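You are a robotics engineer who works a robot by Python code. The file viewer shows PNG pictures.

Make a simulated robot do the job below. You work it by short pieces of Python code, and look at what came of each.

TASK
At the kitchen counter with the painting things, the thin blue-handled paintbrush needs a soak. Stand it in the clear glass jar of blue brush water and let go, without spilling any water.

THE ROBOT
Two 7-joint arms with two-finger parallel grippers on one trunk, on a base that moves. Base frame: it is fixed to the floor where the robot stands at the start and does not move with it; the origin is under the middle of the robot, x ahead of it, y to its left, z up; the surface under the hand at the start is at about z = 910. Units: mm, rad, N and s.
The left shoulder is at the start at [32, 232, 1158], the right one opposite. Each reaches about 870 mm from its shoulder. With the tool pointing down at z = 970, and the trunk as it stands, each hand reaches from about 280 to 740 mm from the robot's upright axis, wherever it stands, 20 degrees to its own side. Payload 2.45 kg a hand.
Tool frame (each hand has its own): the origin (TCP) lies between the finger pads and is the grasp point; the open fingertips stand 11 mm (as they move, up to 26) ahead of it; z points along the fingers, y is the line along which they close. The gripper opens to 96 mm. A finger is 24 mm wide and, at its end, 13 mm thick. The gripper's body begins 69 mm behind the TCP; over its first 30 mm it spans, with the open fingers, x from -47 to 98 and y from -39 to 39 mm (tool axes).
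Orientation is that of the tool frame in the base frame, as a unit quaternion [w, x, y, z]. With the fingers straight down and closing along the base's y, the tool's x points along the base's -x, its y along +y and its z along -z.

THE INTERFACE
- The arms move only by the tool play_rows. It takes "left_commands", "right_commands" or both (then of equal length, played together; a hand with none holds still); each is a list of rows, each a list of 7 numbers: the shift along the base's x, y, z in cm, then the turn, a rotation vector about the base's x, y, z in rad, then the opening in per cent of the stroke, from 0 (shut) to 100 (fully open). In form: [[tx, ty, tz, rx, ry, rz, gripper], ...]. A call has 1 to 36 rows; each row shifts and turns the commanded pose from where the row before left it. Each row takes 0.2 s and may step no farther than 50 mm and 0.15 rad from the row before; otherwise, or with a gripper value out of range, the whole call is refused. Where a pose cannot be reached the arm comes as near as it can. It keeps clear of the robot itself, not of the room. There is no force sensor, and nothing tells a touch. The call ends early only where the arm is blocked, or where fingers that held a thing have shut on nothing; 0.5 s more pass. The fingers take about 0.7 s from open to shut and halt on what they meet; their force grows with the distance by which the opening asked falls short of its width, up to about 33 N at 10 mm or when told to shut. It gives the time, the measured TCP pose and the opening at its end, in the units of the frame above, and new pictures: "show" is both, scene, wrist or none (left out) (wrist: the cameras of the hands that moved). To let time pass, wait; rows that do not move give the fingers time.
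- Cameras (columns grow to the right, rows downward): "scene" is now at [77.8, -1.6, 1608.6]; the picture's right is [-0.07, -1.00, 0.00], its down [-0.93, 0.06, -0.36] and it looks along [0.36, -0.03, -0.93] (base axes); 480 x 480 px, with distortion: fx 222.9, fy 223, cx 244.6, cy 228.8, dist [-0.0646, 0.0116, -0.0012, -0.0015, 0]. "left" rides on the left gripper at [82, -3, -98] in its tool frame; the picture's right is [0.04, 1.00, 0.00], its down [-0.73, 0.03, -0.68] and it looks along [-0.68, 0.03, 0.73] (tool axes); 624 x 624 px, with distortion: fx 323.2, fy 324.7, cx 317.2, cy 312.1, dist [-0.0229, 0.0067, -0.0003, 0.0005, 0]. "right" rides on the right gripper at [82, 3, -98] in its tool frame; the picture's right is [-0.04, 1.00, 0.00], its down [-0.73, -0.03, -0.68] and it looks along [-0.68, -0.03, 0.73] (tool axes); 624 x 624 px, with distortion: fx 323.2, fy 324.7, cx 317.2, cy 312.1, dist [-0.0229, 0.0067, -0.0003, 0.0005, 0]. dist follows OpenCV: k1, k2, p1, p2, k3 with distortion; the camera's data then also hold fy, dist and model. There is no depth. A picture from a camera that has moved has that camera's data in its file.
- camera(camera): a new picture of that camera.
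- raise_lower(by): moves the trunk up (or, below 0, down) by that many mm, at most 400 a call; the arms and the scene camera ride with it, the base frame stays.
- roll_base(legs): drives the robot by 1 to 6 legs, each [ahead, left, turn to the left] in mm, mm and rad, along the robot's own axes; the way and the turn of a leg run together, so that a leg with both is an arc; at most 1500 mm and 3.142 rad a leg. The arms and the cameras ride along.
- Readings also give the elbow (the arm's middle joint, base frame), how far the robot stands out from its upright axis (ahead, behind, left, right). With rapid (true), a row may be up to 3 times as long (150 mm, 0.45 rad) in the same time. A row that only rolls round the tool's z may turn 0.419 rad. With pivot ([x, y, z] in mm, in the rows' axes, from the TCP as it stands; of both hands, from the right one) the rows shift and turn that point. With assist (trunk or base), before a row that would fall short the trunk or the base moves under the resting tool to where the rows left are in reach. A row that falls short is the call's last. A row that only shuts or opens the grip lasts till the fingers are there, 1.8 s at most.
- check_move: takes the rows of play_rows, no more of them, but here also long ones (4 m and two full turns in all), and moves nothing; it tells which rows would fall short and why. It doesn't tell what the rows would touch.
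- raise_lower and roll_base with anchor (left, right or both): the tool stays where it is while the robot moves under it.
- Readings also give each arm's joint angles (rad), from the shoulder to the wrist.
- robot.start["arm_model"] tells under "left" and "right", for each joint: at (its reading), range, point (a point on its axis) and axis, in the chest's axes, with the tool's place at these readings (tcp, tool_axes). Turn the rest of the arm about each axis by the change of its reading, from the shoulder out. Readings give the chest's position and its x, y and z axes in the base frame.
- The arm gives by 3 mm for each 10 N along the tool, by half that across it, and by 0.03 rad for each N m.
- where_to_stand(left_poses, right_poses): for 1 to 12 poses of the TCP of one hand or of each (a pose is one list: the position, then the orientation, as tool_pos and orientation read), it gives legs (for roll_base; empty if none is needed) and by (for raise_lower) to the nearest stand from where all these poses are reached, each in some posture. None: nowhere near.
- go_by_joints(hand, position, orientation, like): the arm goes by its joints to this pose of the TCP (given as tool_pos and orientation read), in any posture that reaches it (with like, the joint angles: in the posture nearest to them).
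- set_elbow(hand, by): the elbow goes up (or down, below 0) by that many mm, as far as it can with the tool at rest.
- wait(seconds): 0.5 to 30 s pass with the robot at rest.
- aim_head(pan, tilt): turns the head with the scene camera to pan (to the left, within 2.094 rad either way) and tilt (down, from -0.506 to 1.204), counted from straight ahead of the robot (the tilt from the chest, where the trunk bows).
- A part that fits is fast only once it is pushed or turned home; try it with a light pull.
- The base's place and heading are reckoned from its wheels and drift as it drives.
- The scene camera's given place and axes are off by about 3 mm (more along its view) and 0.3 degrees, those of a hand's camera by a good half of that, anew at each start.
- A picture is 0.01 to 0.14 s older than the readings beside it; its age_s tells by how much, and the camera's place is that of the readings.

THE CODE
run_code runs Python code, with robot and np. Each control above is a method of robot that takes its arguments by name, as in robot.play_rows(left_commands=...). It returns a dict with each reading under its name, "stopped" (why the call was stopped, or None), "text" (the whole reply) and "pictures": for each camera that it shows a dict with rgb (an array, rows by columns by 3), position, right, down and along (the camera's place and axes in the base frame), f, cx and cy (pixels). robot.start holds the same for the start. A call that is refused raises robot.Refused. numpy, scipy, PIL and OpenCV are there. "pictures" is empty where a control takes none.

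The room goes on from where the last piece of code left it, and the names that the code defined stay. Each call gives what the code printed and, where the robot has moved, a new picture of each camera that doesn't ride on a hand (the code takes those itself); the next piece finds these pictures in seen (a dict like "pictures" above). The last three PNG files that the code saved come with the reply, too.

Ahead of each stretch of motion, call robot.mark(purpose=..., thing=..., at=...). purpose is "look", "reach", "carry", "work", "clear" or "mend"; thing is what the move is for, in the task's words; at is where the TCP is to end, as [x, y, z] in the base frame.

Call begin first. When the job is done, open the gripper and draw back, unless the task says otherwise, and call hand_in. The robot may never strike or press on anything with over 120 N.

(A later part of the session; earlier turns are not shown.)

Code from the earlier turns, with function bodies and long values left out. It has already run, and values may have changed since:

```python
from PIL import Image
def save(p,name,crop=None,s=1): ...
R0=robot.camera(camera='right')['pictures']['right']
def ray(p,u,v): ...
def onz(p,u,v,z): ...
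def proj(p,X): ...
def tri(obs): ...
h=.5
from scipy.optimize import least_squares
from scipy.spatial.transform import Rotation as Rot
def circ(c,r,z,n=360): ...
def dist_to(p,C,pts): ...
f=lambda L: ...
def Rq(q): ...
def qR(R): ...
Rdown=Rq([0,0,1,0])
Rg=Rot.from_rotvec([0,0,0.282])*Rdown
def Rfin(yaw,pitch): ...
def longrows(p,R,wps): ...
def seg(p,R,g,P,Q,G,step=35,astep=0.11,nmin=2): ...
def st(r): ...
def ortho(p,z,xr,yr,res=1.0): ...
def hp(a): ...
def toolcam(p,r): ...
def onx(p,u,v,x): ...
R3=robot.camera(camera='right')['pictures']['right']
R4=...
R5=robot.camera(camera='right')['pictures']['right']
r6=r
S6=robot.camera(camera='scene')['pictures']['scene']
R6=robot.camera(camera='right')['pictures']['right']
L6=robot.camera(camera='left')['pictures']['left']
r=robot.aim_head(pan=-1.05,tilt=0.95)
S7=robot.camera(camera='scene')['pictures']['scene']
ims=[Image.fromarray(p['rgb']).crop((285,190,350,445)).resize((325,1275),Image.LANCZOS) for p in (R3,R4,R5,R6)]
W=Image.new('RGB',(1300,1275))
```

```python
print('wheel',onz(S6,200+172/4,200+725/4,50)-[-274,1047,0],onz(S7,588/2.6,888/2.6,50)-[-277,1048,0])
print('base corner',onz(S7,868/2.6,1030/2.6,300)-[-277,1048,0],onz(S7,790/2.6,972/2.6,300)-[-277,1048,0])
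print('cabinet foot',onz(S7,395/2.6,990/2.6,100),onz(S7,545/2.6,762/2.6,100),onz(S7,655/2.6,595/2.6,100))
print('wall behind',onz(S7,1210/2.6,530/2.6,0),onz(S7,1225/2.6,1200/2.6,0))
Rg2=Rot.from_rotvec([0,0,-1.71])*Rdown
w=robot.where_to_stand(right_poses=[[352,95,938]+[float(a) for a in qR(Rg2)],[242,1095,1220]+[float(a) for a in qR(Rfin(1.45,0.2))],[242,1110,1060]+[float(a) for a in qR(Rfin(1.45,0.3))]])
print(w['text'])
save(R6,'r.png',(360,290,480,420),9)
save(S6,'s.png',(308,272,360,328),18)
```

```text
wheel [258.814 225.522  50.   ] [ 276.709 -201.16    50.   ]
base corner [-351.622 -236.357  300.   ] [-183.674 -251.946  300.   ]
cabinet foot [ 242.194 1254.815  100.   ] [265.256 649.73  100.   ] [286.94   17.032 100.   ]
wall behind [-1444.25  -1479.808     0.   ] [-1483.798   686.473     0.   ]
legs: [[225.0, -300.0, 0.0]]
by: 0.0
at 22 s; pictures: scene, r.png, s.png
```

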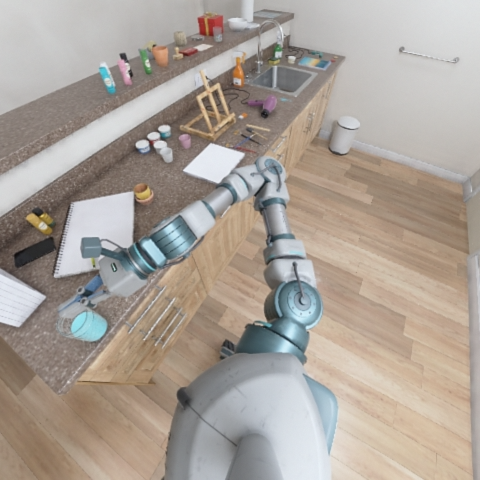

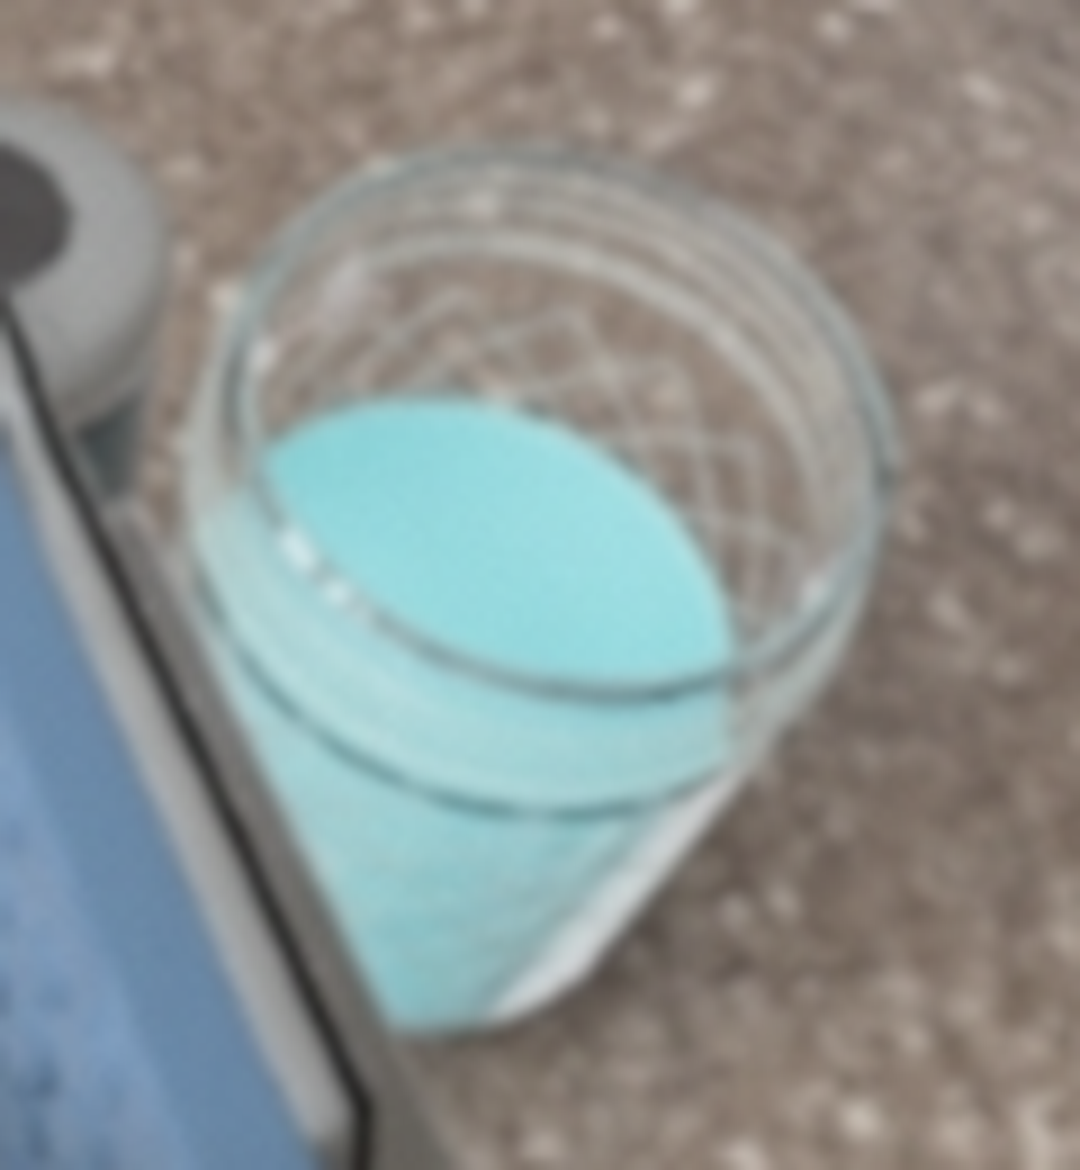

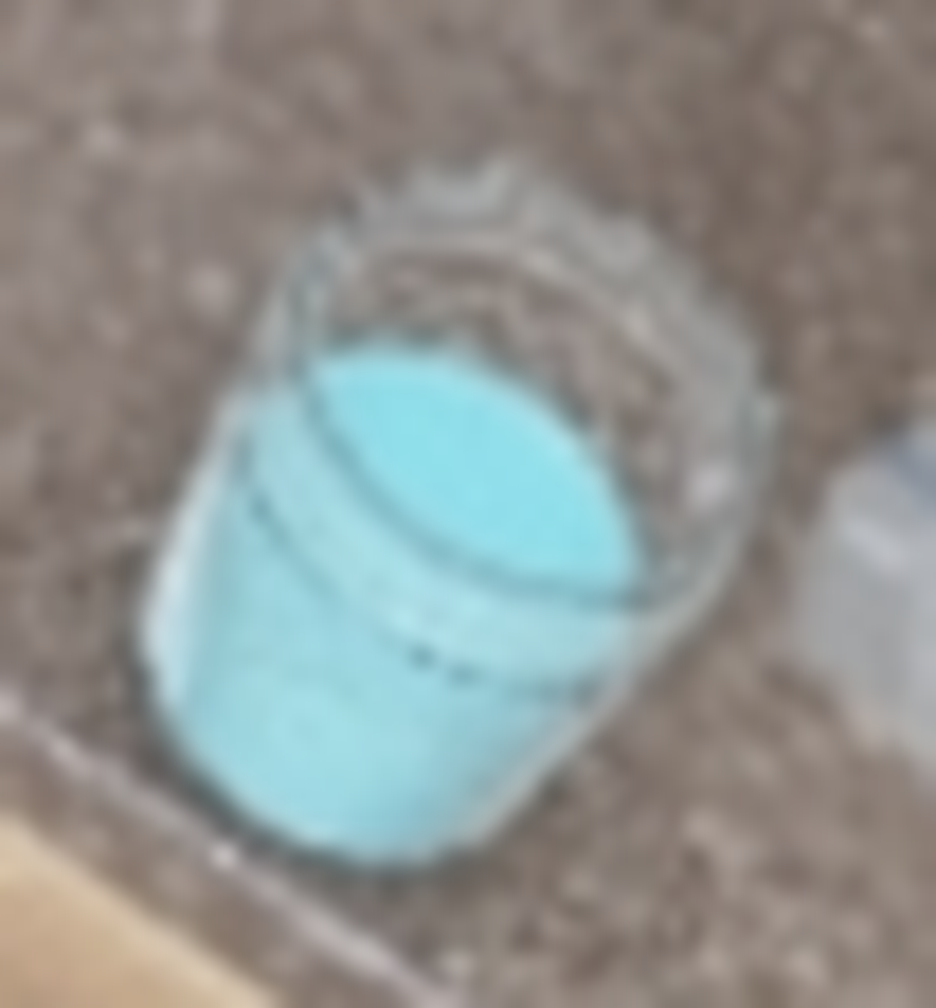

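```python
fr=lambda L,x0,y0,s:[np.array([x0+a/s-.5,y0+b/s-.5]) for a,b in L]
rimR=fr([(235,400),(262,280),(350,195),(500,155),(650,180),(780,270),(860,380),(882,480),(835,600),(740,668),(620,695),(480,670),(380,620),(270,510)],360,290,9)
rimS=fr([(300,380),(350,470),(430,545),(530,592),(630,602),(740,480),(748,400),(640,260),(480,185),(345,225),(300,290)],308,272,18)
botS=fr([(165,715),(230,805),(310,855),(400,868)],308,272,18)
botR=fr([(420,1033),(500,1025)],360,290,9)
s=least_squares(lambda x:np.r_[dist_to(R6,circ(x[:2],x[2],x[3],1500),rimR),dist_to(S6,circ(x[:2],x[2],x[3],1500),rimS),dist_to(S6,circ(x[:2],x[4],911,1500),botS),dist_to(R6,circ(x[:2],x[4],911,1500),botR)],[235,1110,40,1025,38])
print(s.x,s.fun); JAR=s.x
robot.mark(purpose='mend',thing='thin blue-handled paintbrush',at=[352,95,938])
r=robot.roll_base(legs=[[-36,-369,0.58]]); st(r); r8=r
S8=robot.camera(camera='scene')['pictures']['scene']
R8=robot.camera(camera='right')['pictures']['right']
L8=robot.camera(camera='left')['pictures']['left']
save(S8,'s.png',None,2.6);save(R8,'r.png',None,1.6);save(L8,'l.png',None,1.6)
```

```text
[ 242.298 1108.666   40.062 1011.92    45.367] [0.161 0.085 0.047 0.216 0.478 0.308 0.157 0.707 0.461 0.064 0.053 0.412
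 0.403 0.157 0.075 0.251 0.092 0.233 0.659 0.954 0.697 1.487 0.795 0.564
 0.202 0.136 0.519 0.683 0.231 0.056 0.525]
stopped None
time 24.8
right_tool_pos [110.6, 899.7, 1235.5]
right_orientation [-0.49, 0.49, 0.6, 0.401]
right_opening 0.2
right_joint angles [1.84, 0.991, -1.314, 2.457, -1.943, 0.524, 0.785]
right_elbow [293.5, 420.9, 1209.8]
left_tool_pos [42.6, 1244.1, 1134.7]
robot x, y, heading [-193.8, 695.3, 0.617]
stands out [568.0, 303.0, 549.0, 574.0]
at 25 s; pictures: scene, s.png, r.png, l.png
```

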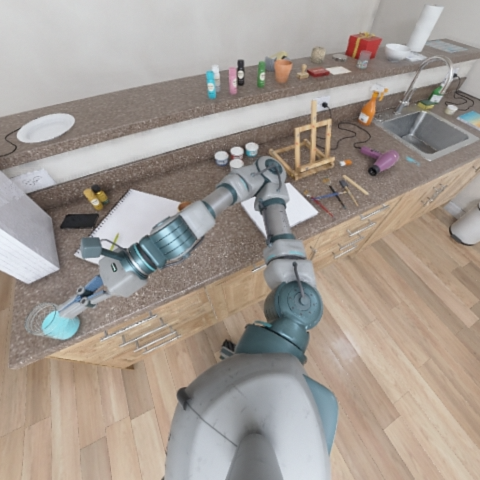

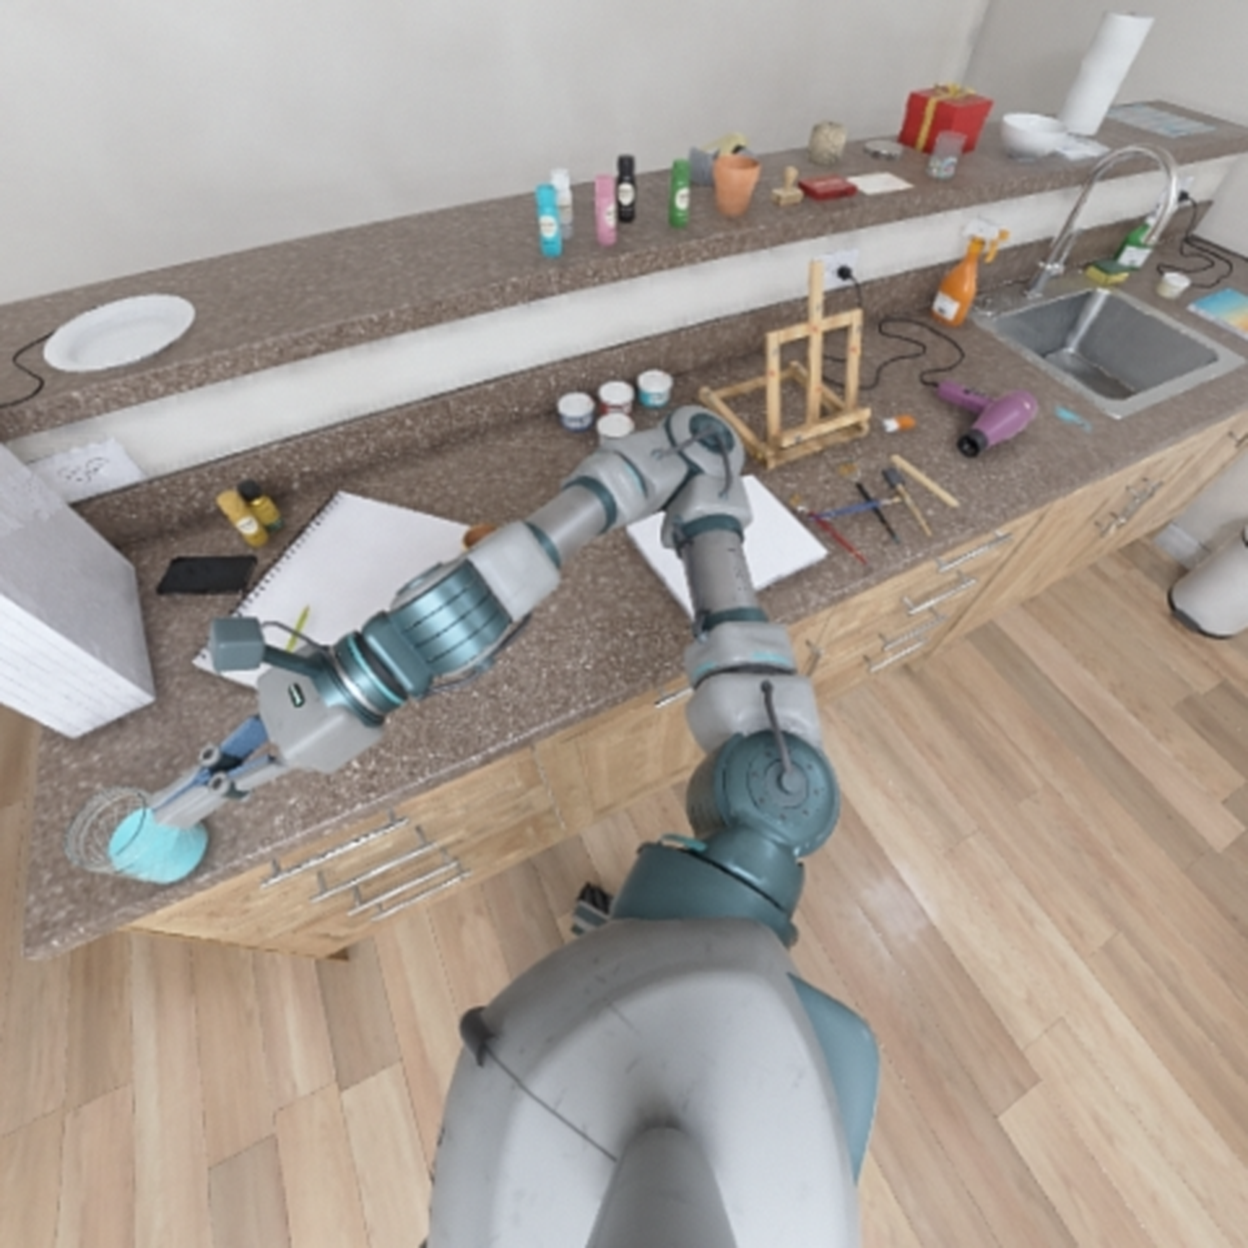

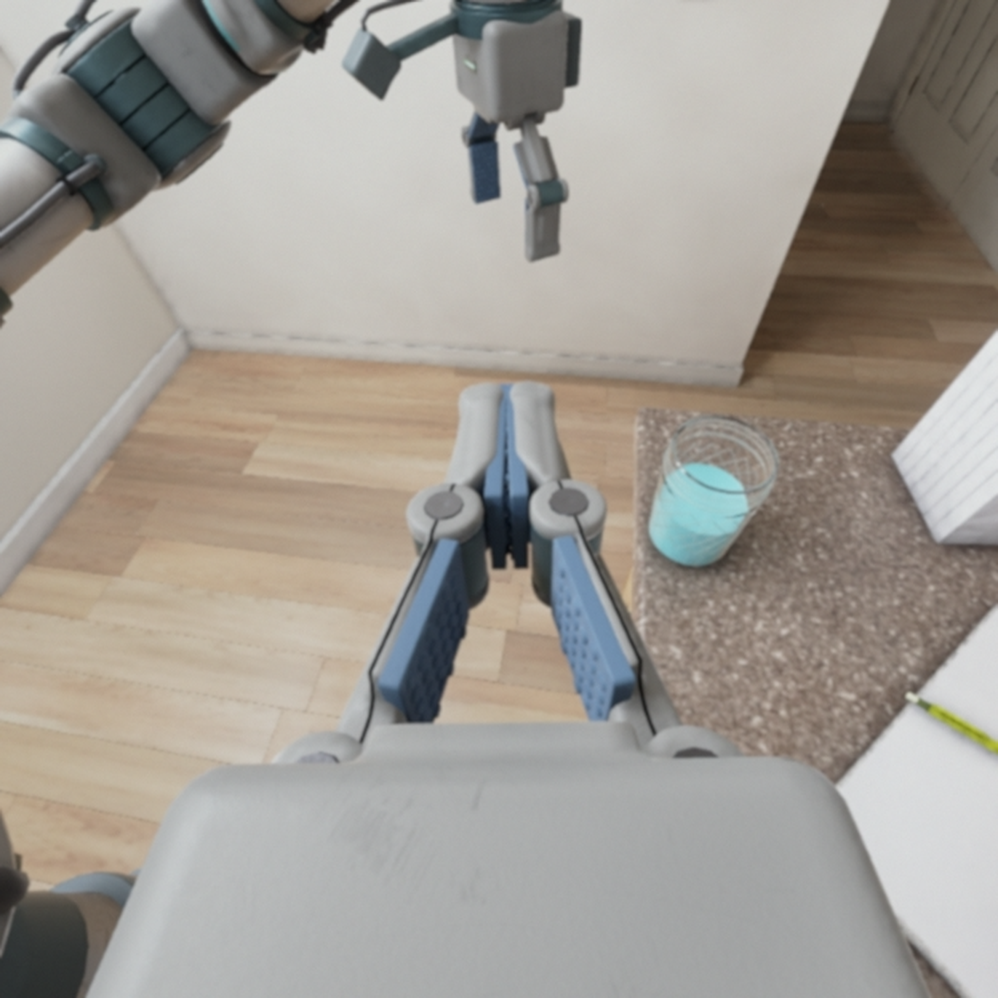

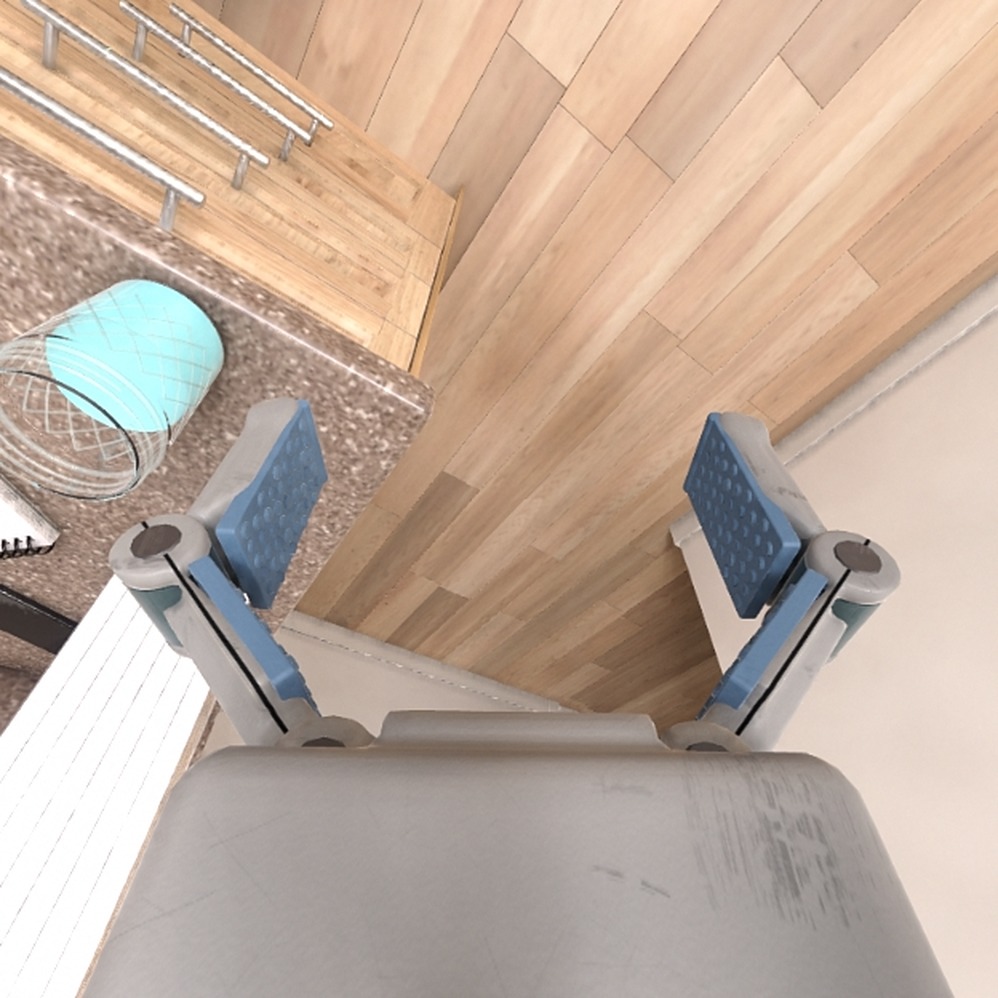

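```python
save(S8,'s.png',(295,165,375,225),14)
save(R8,'r.png',(395,250,500,365),10)
save(L8,'l.png',(0,165,150,325),7)
print(onz(S8,808/2.6-h,517/2.6-h,922),onz(S8,906/2.6-h,498/2.6-h,922))
p=np.array(r8['right_tool_pos']);Q=Rq(r8['right_orientation'])
def curve(pts,R,Q,g,G,step=42,astep=0.13,rotspan=(0,1)):
    # Bezier path through control points, eased, turning on the way
    from math import comb
    pts=np.array(pts,float);k=len(pts)-1
    B=lambda t:sum(comb(k,i)*np.outer(t**i*(1-t)**(k-i),pts[i]) for i in range(k+1))
    tt=np.linspace(0,1,400);P=B(tt);L=np.r_[0,np.cumsum(np.linalg.norm(np.diff(P,axis=0),axis=1))]
    rv=(Q*R.inv()).as_rotvec();a,b=rotspan
    n=int(np.ceil(1.3*max(L[-1]/step,np.linalg.norm(rv)/astep/(b-a))))
    t=np.linspace(0,1,n+1); s=0.4*t+0.6*(3*t*t-2*t**3)
    P=B(np.interp(s*L[-1],L,tt)); u=np.clip((s-a)/(b-a),0,1)
    return [[float(x) for x in list((P[i+1]-P[i])/10)+list(rv*(u[i+1]-u[i]))+[g+(G-g)*s[i+1]]] for i in range(n)]
rows=curve([p,[400,650,1200],[355,150,1150],[355,100,1050]],Q,Rg2,0,30)
print(len(rows),robot.check_move(right_commands=rows)['text'])
print(robot.check_move(right_commands=rows+[[0,0,-11.3,0,0,0,30]])['text'])
```

```text
[371.487 138.607 922.   ] [338.609 -45.195 922.   ]
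28 every row is in reach
every row is in reach
at 25 s; pictures: scene, s.png, r.png, l.png
```

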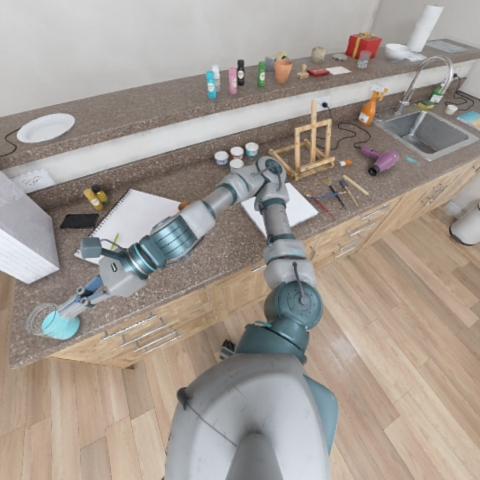

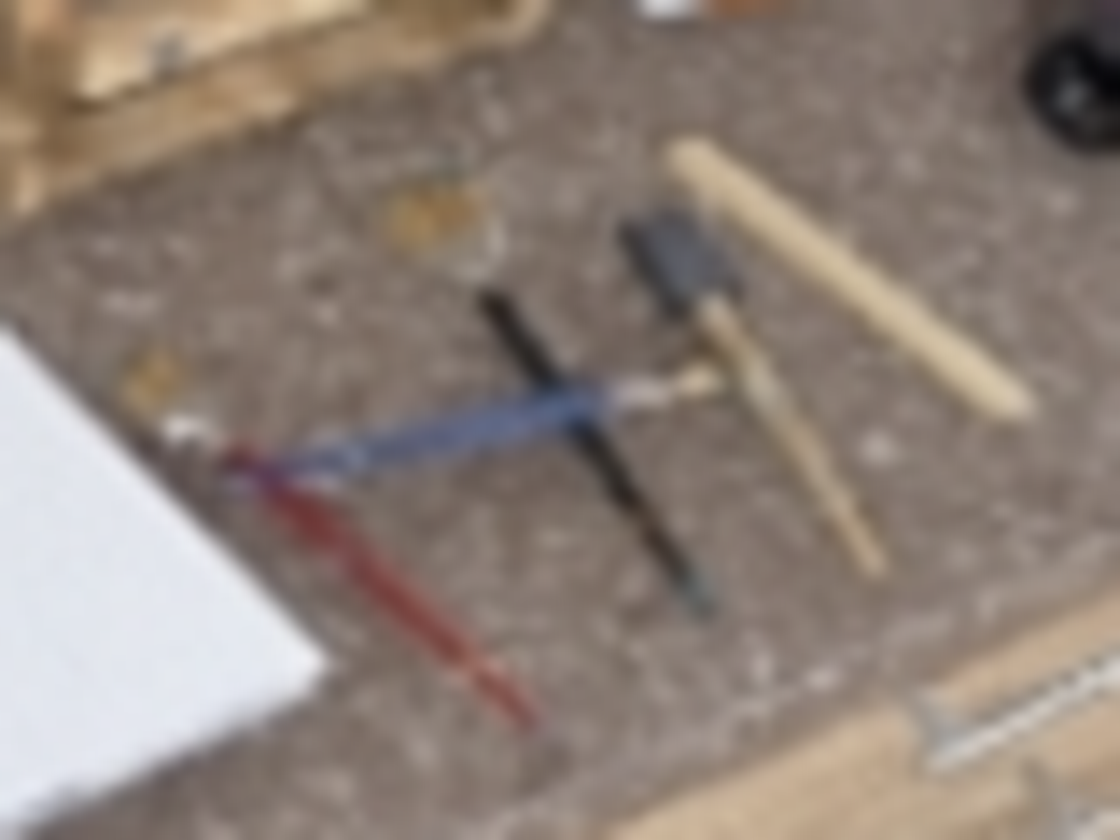

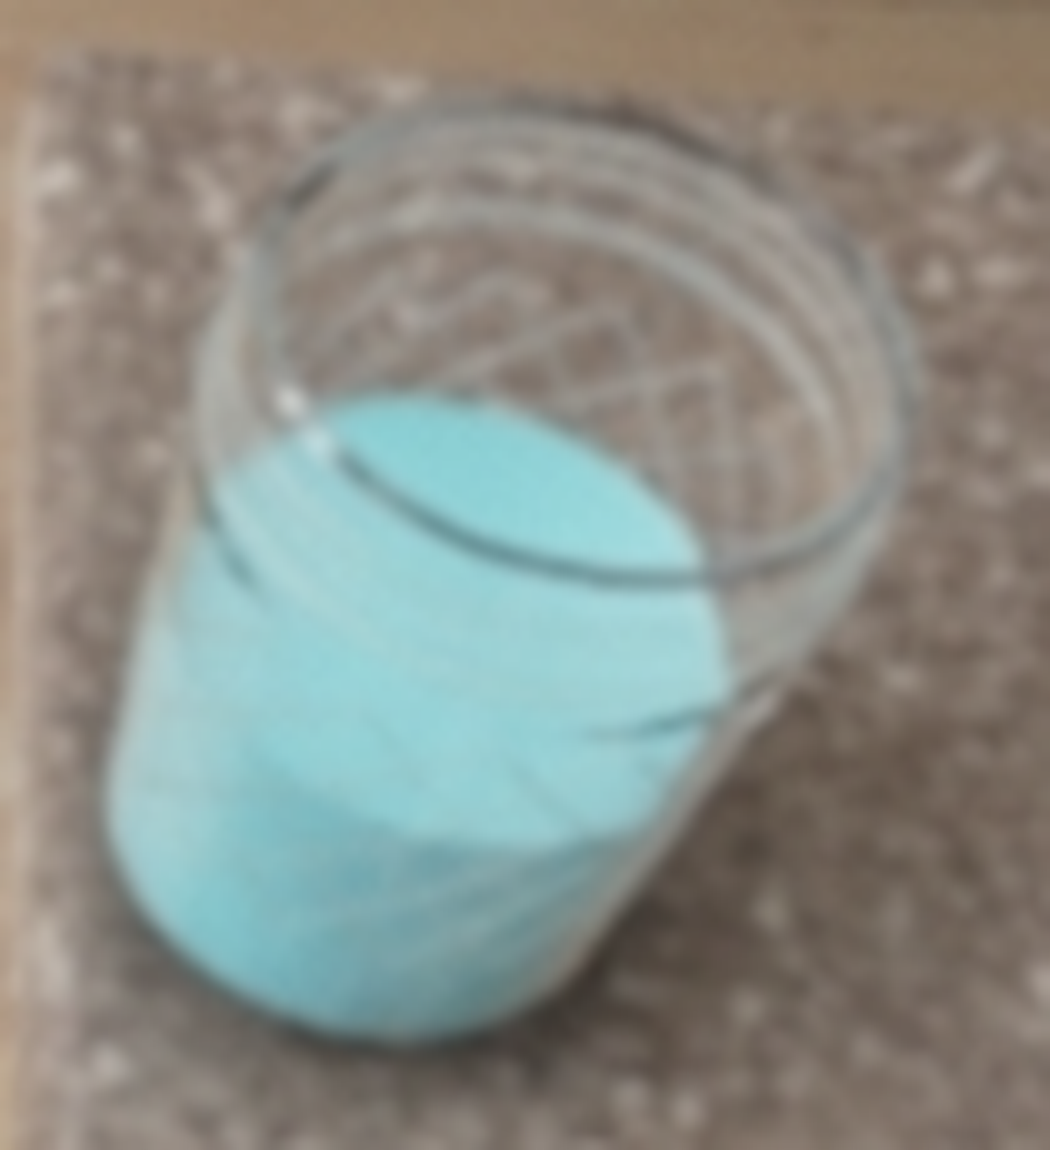

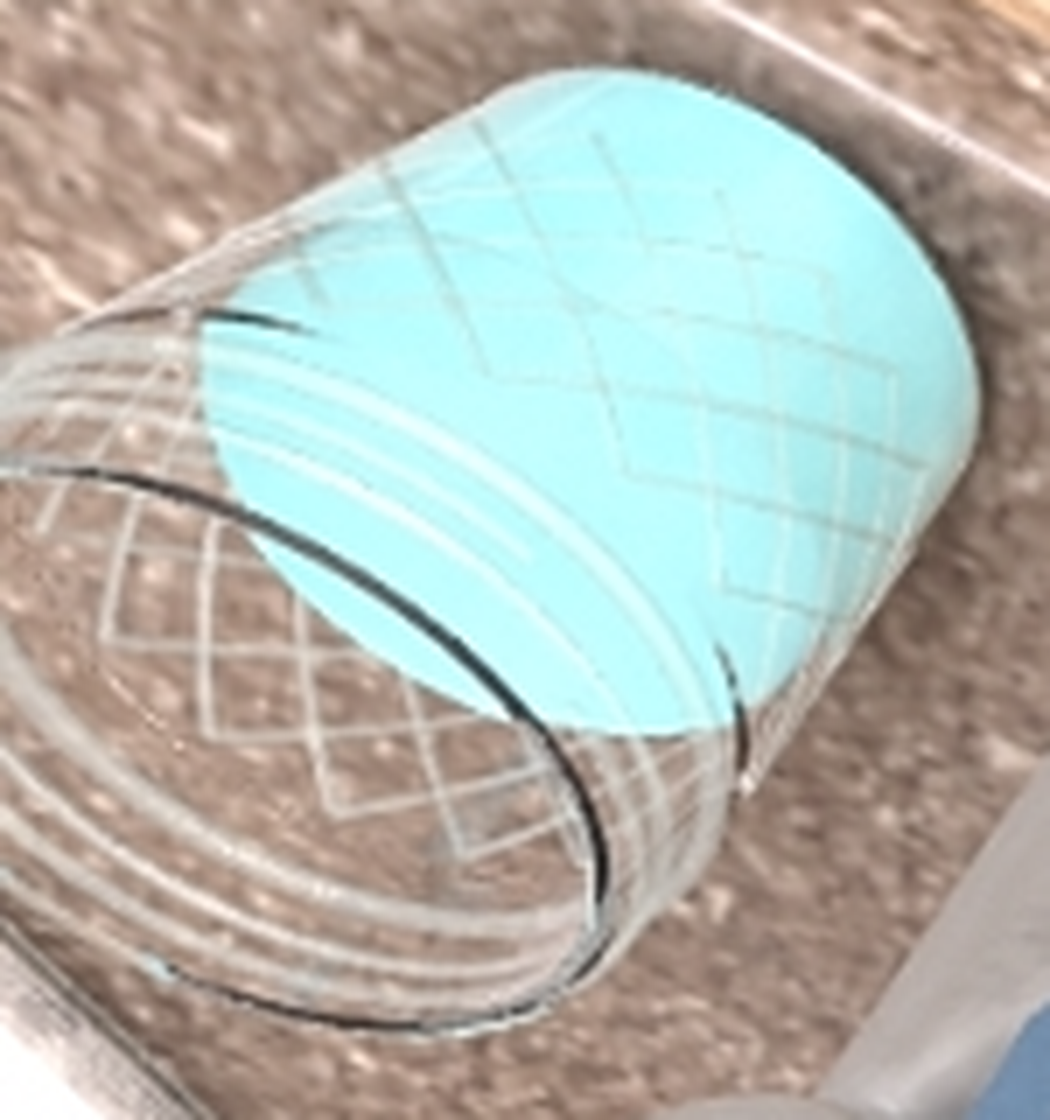

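```python
rimR=fr([(345,462),(430,525),(530,565),(650,582),(770,565),(860,515),(903,410),(860,275),(760,180),(630,120),(470,110),(320,180),(265,260),(270,350)],395,250,10)
rimL=fr([(60,471),(160,490),(290,540),(420,620),(520,715),(585,810),(602,890),(585,960),(520,1015),(400,1027),(260,1003),(175,975)],0,165,7)
botR=fr([(115,840),(170,935),(260,1008),(390,1043),(500,1022)],395,250,10)
botL=fr([(600,68),(700,80),(800,130),(900,218),(965,330),(980,410)],0,165,7)
s=least_squares(lambda x:np.r_[dist_to(R8,circ(x[:2],x[2],x[3],3000),rimR),dist_to(L8,circ(x[:2],x[2],x[3],3000),rimL),dist_to(L8,circ(x[:2],x[4],x[5],3000),botL),dist_to(R8,circ(x[:2],x[4],x[5],3000),botR),(x[5]-913)/3],[240,1110,40,1022,40,913])
print(s.x,s.fun); JAR=s.x
Rg2=Rot.from_rotvec([0,0,-1.735])*Rdown
rows=curve([p,[400,650,1200],[362,150,1140],[362,98,1020]],Q,Rg2,0,32)
c=robot.check_move(right_commands=rows);print(c['text'])
if c['text'].startswith('every row'):
    robot.mark(purpose='mend',thing='thin blue-handled paintbrush',at=[362,96,938])
    r=robot.play_rows(right_commands=rows); st(r); r9=r
    R9=robot.camera(camera='right')['pictures']['right']
    save(R9,'r.png',None,1.8)
```

```text
[ 233.765 1106.809   38.261 1029.702   35.966  915.514] [0.656 0.656 0.462 0.232 0.074 0.038 1.386 1.587 1.13  0.45  0.301 0.405
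 0.729 0.875 1.067 0.721 0.431 0.241 0.296 0.277 0.185 0.726 1.297 0.379
 0.301 0.6   0.152 0.296 0.269 0.536 0.565 0.226 0.604 0.021 0.207 0.163
 0.165 0.838]
every row is in reach
stopped None
time 31.8
right_tool_pos [361.8, 98.3, 1019.2]
right_orientation [-0.002, 0.762, 0.647, 0.002]
right_opening 30.2
right_joint angles [1.14, 2.053, -1.251, 1.169, -1.318, 1.546, -1.637]
right_elbow [57.0, 199.9, 1228.1]
left_tool_pos [42.6, 1243.9, 1135.0]
robot x, y, heading [-194.2, 695.8, 0.617]
stands out [567.0, 303.0, 546.0, 863.0]
at 32 s; pictures: scene, r.png
```

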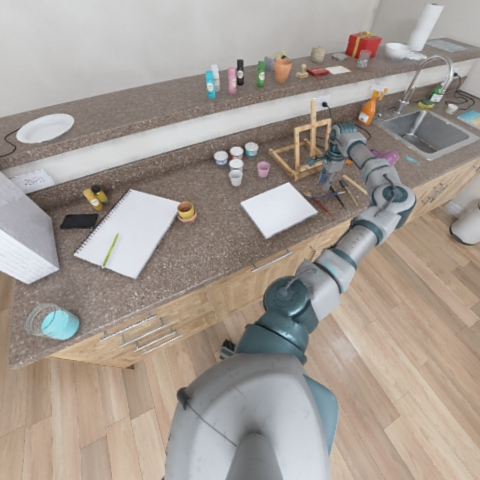

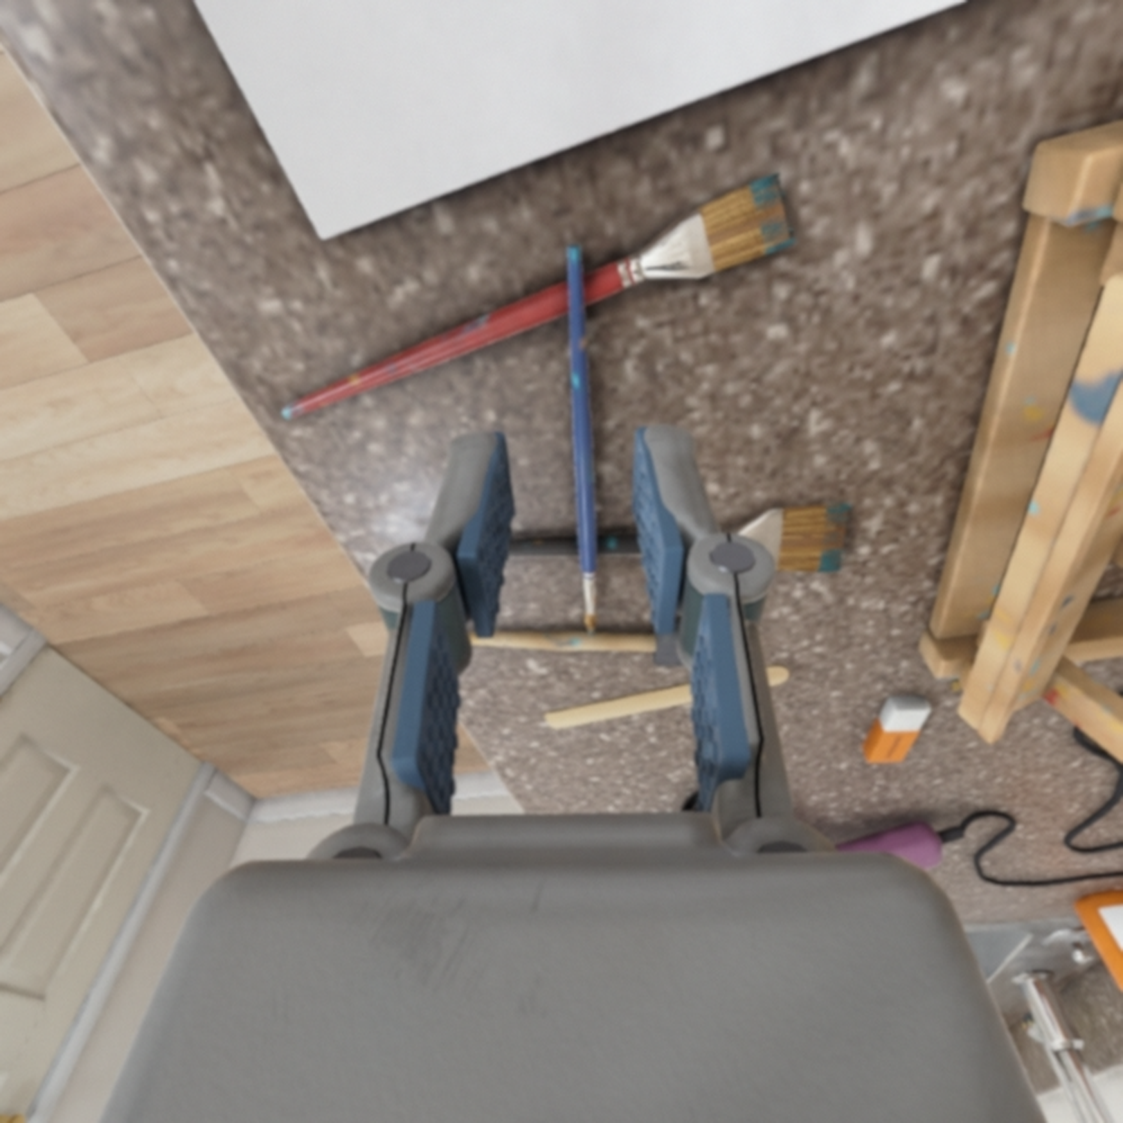

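```python
M=Rq(r9['right_orientation']).as_matrix();p=np.array(r9['right_tool_pos'])
print(toolcam(R9,r9)['position'])
for n,q,z in [('end',(574,247),923),('fer',(588,573),925),('tip',(591,638),925),('red edge',(470,352),916),('red edge',(520,335),916),('red edge',(577,313),916),('red edge',(625,291),916),('red end',(283,414),915),('red fer',(620,276),917),('black',(560,538),917),('black tip',(843,540),917),('canvas',(323,240),928)]:
    X=onz(R9,q[0]/1.8-h,q[1]/1.8-h,z);print(n,X,M.T@(X-p))
print('before')
for n,q,z in [('red end',(733,68),915),('red fer',(723,300),917),('black tip',(554,396),917),('canvas',(815,160),928)]: print(n,onz(R0,q[0]/1.6-h,q[1]/1.6-h,z))
```

```text
[ 81.036   4.971 -98.547]
end [370.37  129.253 923.   ] [31.39   3.482 96.377]
fer [349.53   -4.028 925.   ] [-103.493    4.529   93.616]
tip [342.582 -49.112 925.   ] [-149.107    4.984   93.358]
red edge [327.047 101.902 916.   ] [ -2.663 -34.83  103.203]
red edge [346.019 104.08  916.   ] [  2.562 -16.462 103.224]
red edge [366.928 107.346 916.   ] [  9.176   3.641 103.252]
red edge [383.919 111.094 916.   ] [ 15.629  19.8   103.281]
red end [248.185  93.336 915.   ] [ -23.909 -111.259  104.118]
red fer [382.98  116.352 917.   ] [ 20.671  18.02  102.31 ]
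black [339.919  12.356 917.   ] [-88.93   -7.608 101.704]
black tip [465.572 -14.892 917.   ] [-95.441 120.8   101.608]
canvas [298.184 147.784 928.   ] [ 37.999 -70.756  91.448]
before
red end [251.976  81.295 915.   ]
red fer [386.888 106.095 917.   ]
black tip [464.183 -18.551 917.   ]
canvas [297.161 138.203 928.   ]
at 32 s; pictures: none, as the robot has not moved
```

```python
d=M@np.array([-13,1.7,0]);d[2]=-81.5
robot.mark(purpose='mend',thing='thin blue-handled paintbrush',at=[float(a) for a in p+d])
rows=curve([p,p+[d[0],d[1],-30],p+d],Rg2,Rg2,32,20,step=16)
r=robot.play_rows(right_commands=rows); st(r); r10=r
R10=robot.camera(camera='right')['pictures']['right']; print(R10['position'])
save(R10,'r.png',(170,130,470,430),3.5)
```

```text
stopped None
time 33.8
right_tool_pos [361.4, 87.6, 938.7]
right_orientation [-0.001, 0.762, 0.647, 0.003]
right_opening 18.7
right_joint angles [1.229, 2.009, -1.517, 1.143, -1.279, 1.358, -1.677]
right_elbow [62.4, 197.0, 1205.4]
left_tool_pos [42.6, 1243.8, 1135.0]
robot x, y, heading [-194.2, 695.8, 0.617]
stands out [568.0, 303.0, 546.0, 872.0]
[ 378.8  166.3 1036.4]
at 34 s; pictures: scene, r.png
```

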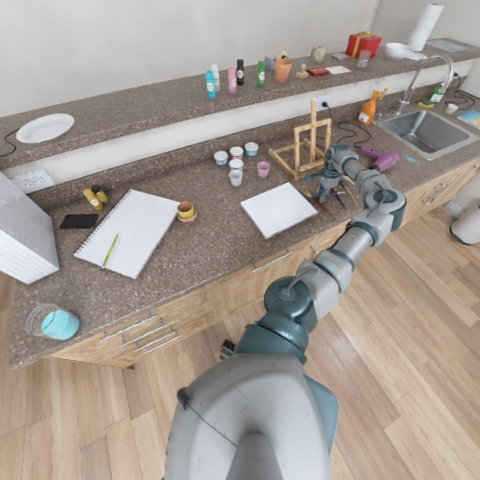

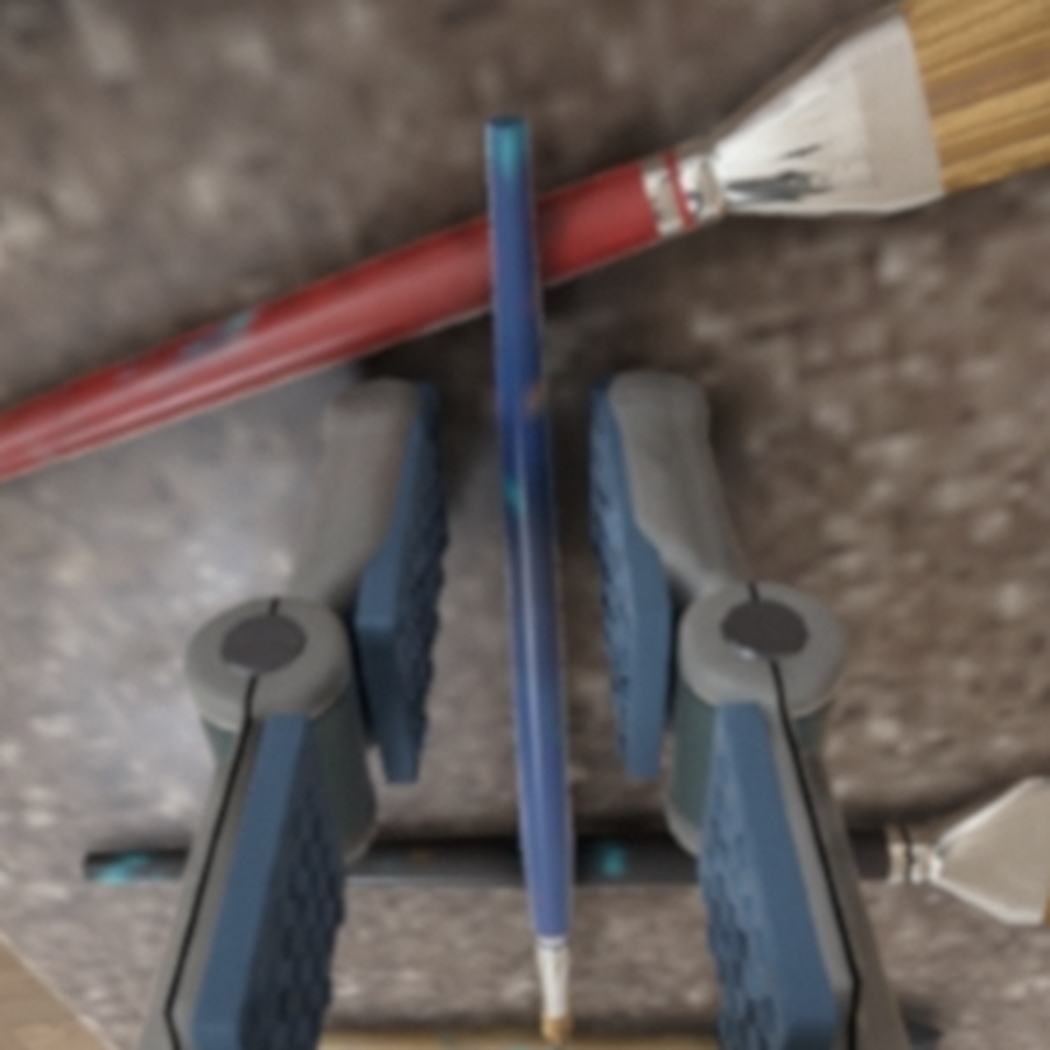

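```python
print('end',tri([(R10,170+507/3.5-h,130+120/3.5-h),(R9,574/1.8-h,247/1.8-h)]))
print('fer',tri([(R10,170+551/3.5-h,130+937/3.5-h),(R9,588/1.8-h,573/1.8-h)]))
r=robot.play_rows(right_commands=[[0.05,0.1,-0.15,0,0,0,14],[0,0,0,0,0,0,0],[0,0,0,0,0,0,0]])
st(r)
R11=robot.camera(camera='right')['pictures']['right']
if r['right_opening']>2:
    robot.mark(purpose='carry',thing='thin blue-handled paintbrush',at=[361,88,1030])
    r=robot.play_rows(right_commands=seg([0,0,0],Rg,0,[0,0,95],Rg,0,step=25))
    st(r); r12=r
    R12=robot.camera(camera='right')['pictures']['right']
    save(R12,'r2.png',None,1.8)
save(R11,'r.png',(170,130,470,450),3.5)
```

```text
end (array([369.31 , 124.185, 902.165]), [array([0.2, 0. ]), array([-0.1, -0. ])])
fer (array([349.614,  -4.014, 925.031]), [array([-0.1, -0. ]), array([ 0.1, -0. ])])
stopped None
time 34.9
right_tool_pos [361.6, 87.3, 936.9]
right_orientation [-0.002, 0.762, 0.647, 0.002]
right_opening 6.0
right_joint angles [1.227, 2.004, -1.518, 1.14, -1.279, 1.36, -1.679]
right_elbow [65.8, 199.9, 1204.9]
left_tool_pos [42.6, 1243.8, 1135.0]
robot x, y, heading [-194.2, 695.8, 0.617]
stands out [567.0, 303.0, 546.0, 873.0]
stopped None
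time 36.3
right_tool_pos [361.5, 86.8, 1030.8]
right_orientation [-0.002, 0.763, 0.647, 0.002]
right_opening 6.0
right_joint angles [1.152, 2.033, -1.216, 1.096, -1.347, 1.595, -1.682]
right_elbow [60.9, 199.8, 1225.1]
left_tool_pos [42.6, 1244.0, 1134.8]
robot x, y, heading [-194.2, 695.8, 0.617]
stands out [568.0, 303.0, 546.0, 873.0]
at 36 s; pictures: scene, r2.png, r.png
```

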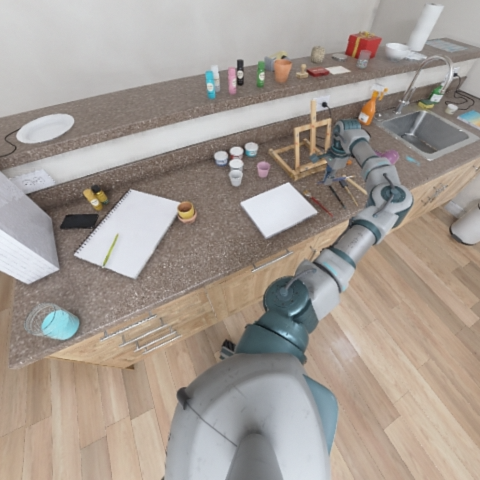

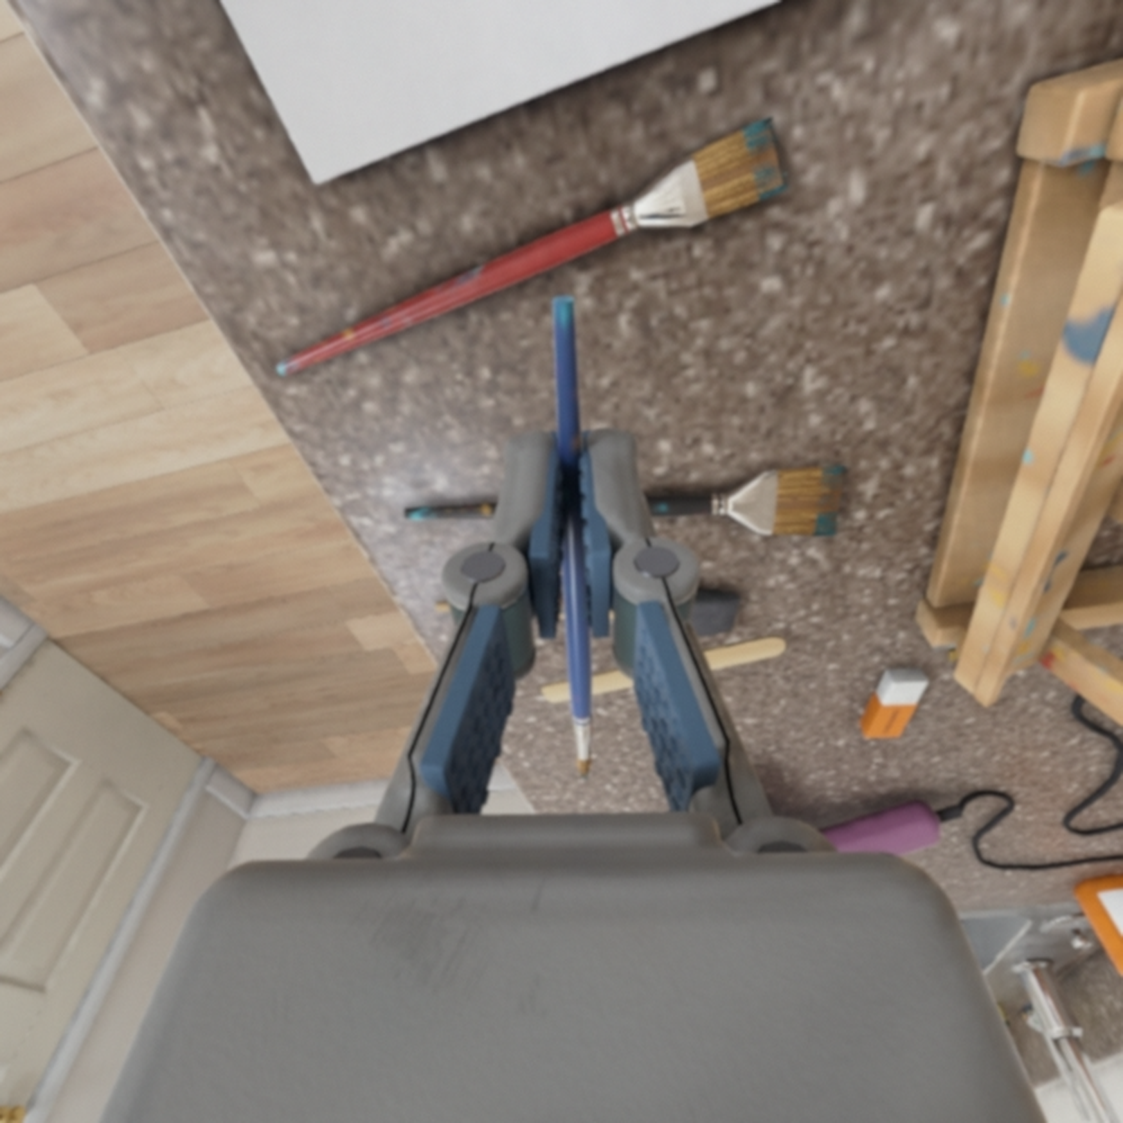

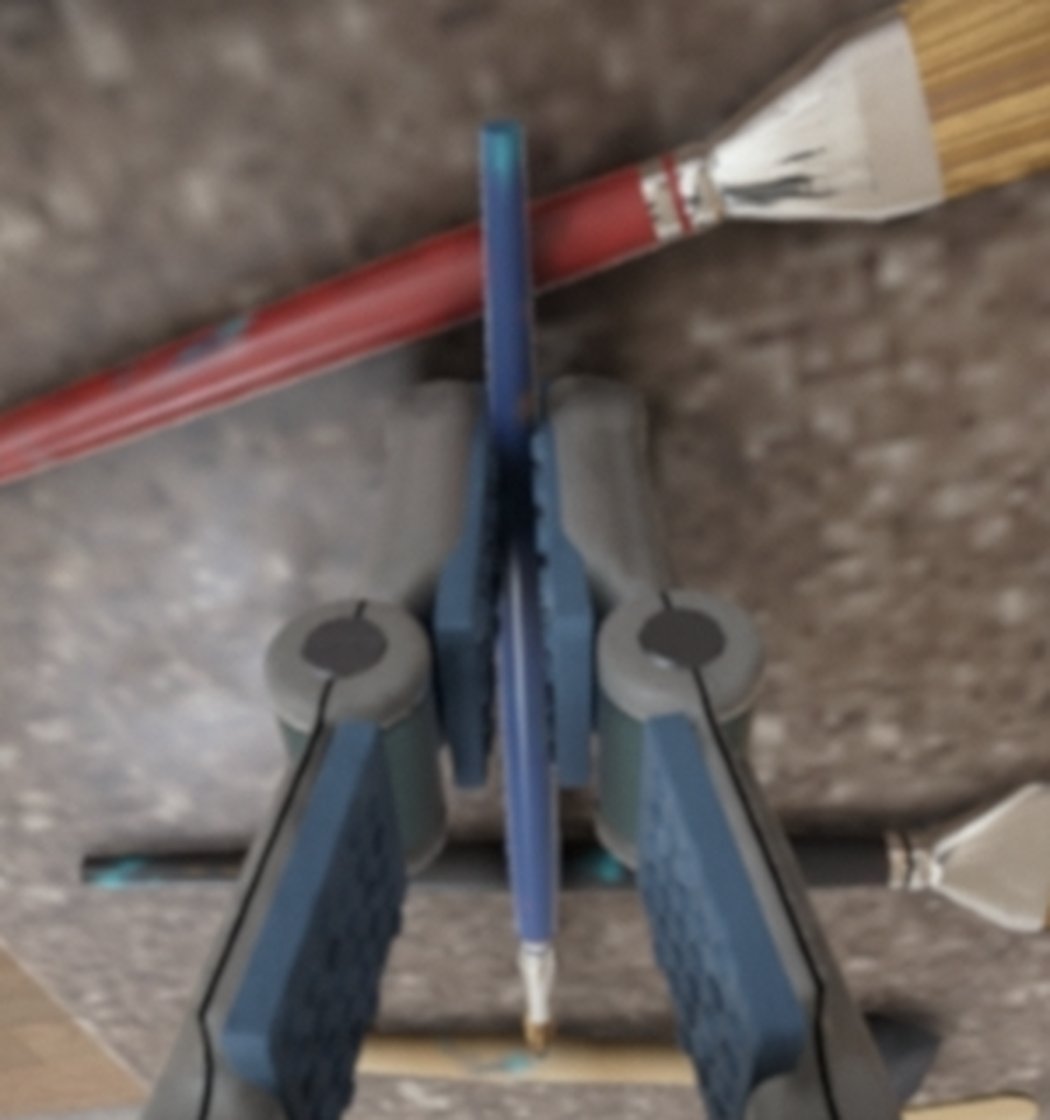

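```python
tipT=np.array([-138,0,11.5])
p=np.array(r12['right_tool_pos']);Q=Rq(r12['right_orientation'])
yaw=1.3;u=np.array([np.cos(yaw),np.sin(yaw),0])
Rp=Rfin(yaw,0.18)
tip=np.array([JAR[0],JAR[1],1070])-5*u
P=tip-Rp.apply(tipT);print(P)
rows=curve([p,[370,130,1230],[420,700,1230],P],Q,Rp,0,0,step=44)
c=robot.check_move(right_commands=rows);print(len(rows),c['text'])
pp=p.copy();QQ=Q;T=[]
for w in rows:
    pp=pp+np.array(w[:3])*10;QQ=Rot.from_rotvec(w[3:6])*QQ; T.append(pp+QQ.apply(tipT))
T=np.array(T);print(T[::3].round())
if c['text'].startswith('every row') and T[4:,2].min()>1055:
    robot.mark(purpose='carry',thing='thin blue-handled paintbrush',at=[235,1110,1057])
    r=robot.play_rows(right_commands=rows); st(r); r13=r
    R13=robot.camera(camera='right')['pictures']['right']
    L13=robot.camera(camera='left')['pictures']['left']
    S13=robot.camera(camera='scene')['pictures']['scene']
    save(R13,'r.png',None,1.8);save(L13,'l.png',None,1.6)
```

```text
[ 236.01  1114.895 1207.829]
33 every row is in reach
[[ 340.  -45. 1030.]
 [ 343.   -6. 1072.]
 [ 348.   75. 1103.]
 [ 351.  186. 1118.]
 [ 351.  316. 1121.]
 [ 345.  459. 1116.]
 [ 333.  604. 1106.]
 [ 316.  746. 1096.]
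 [ 293.  874. 1086.]
 [ 268.  983. 1078.]
 [ 244. 1065. 1072.]]
stopped None
time 44.0
right_tool_pos [236.6, 1113.2, 1209.4]
right_orientation [-0.386, 0.613, 0.464, 0.51]
right_opening 6.0
right_joint angles [1.251, 0.206, -0.845, 1.822, -2.646, 1.084, 0.6]
right_elbow [255.9, 671.6, 1054.8]
left_tool_pos [41.9, 1243.8, 1133.2]
robot x, y, heading [-194.2, 695.7, 0.617]
stands out [626.0, 303.0, 552.0, 348.0]
at 44 s; pictures: scene, r.png, l.png
```

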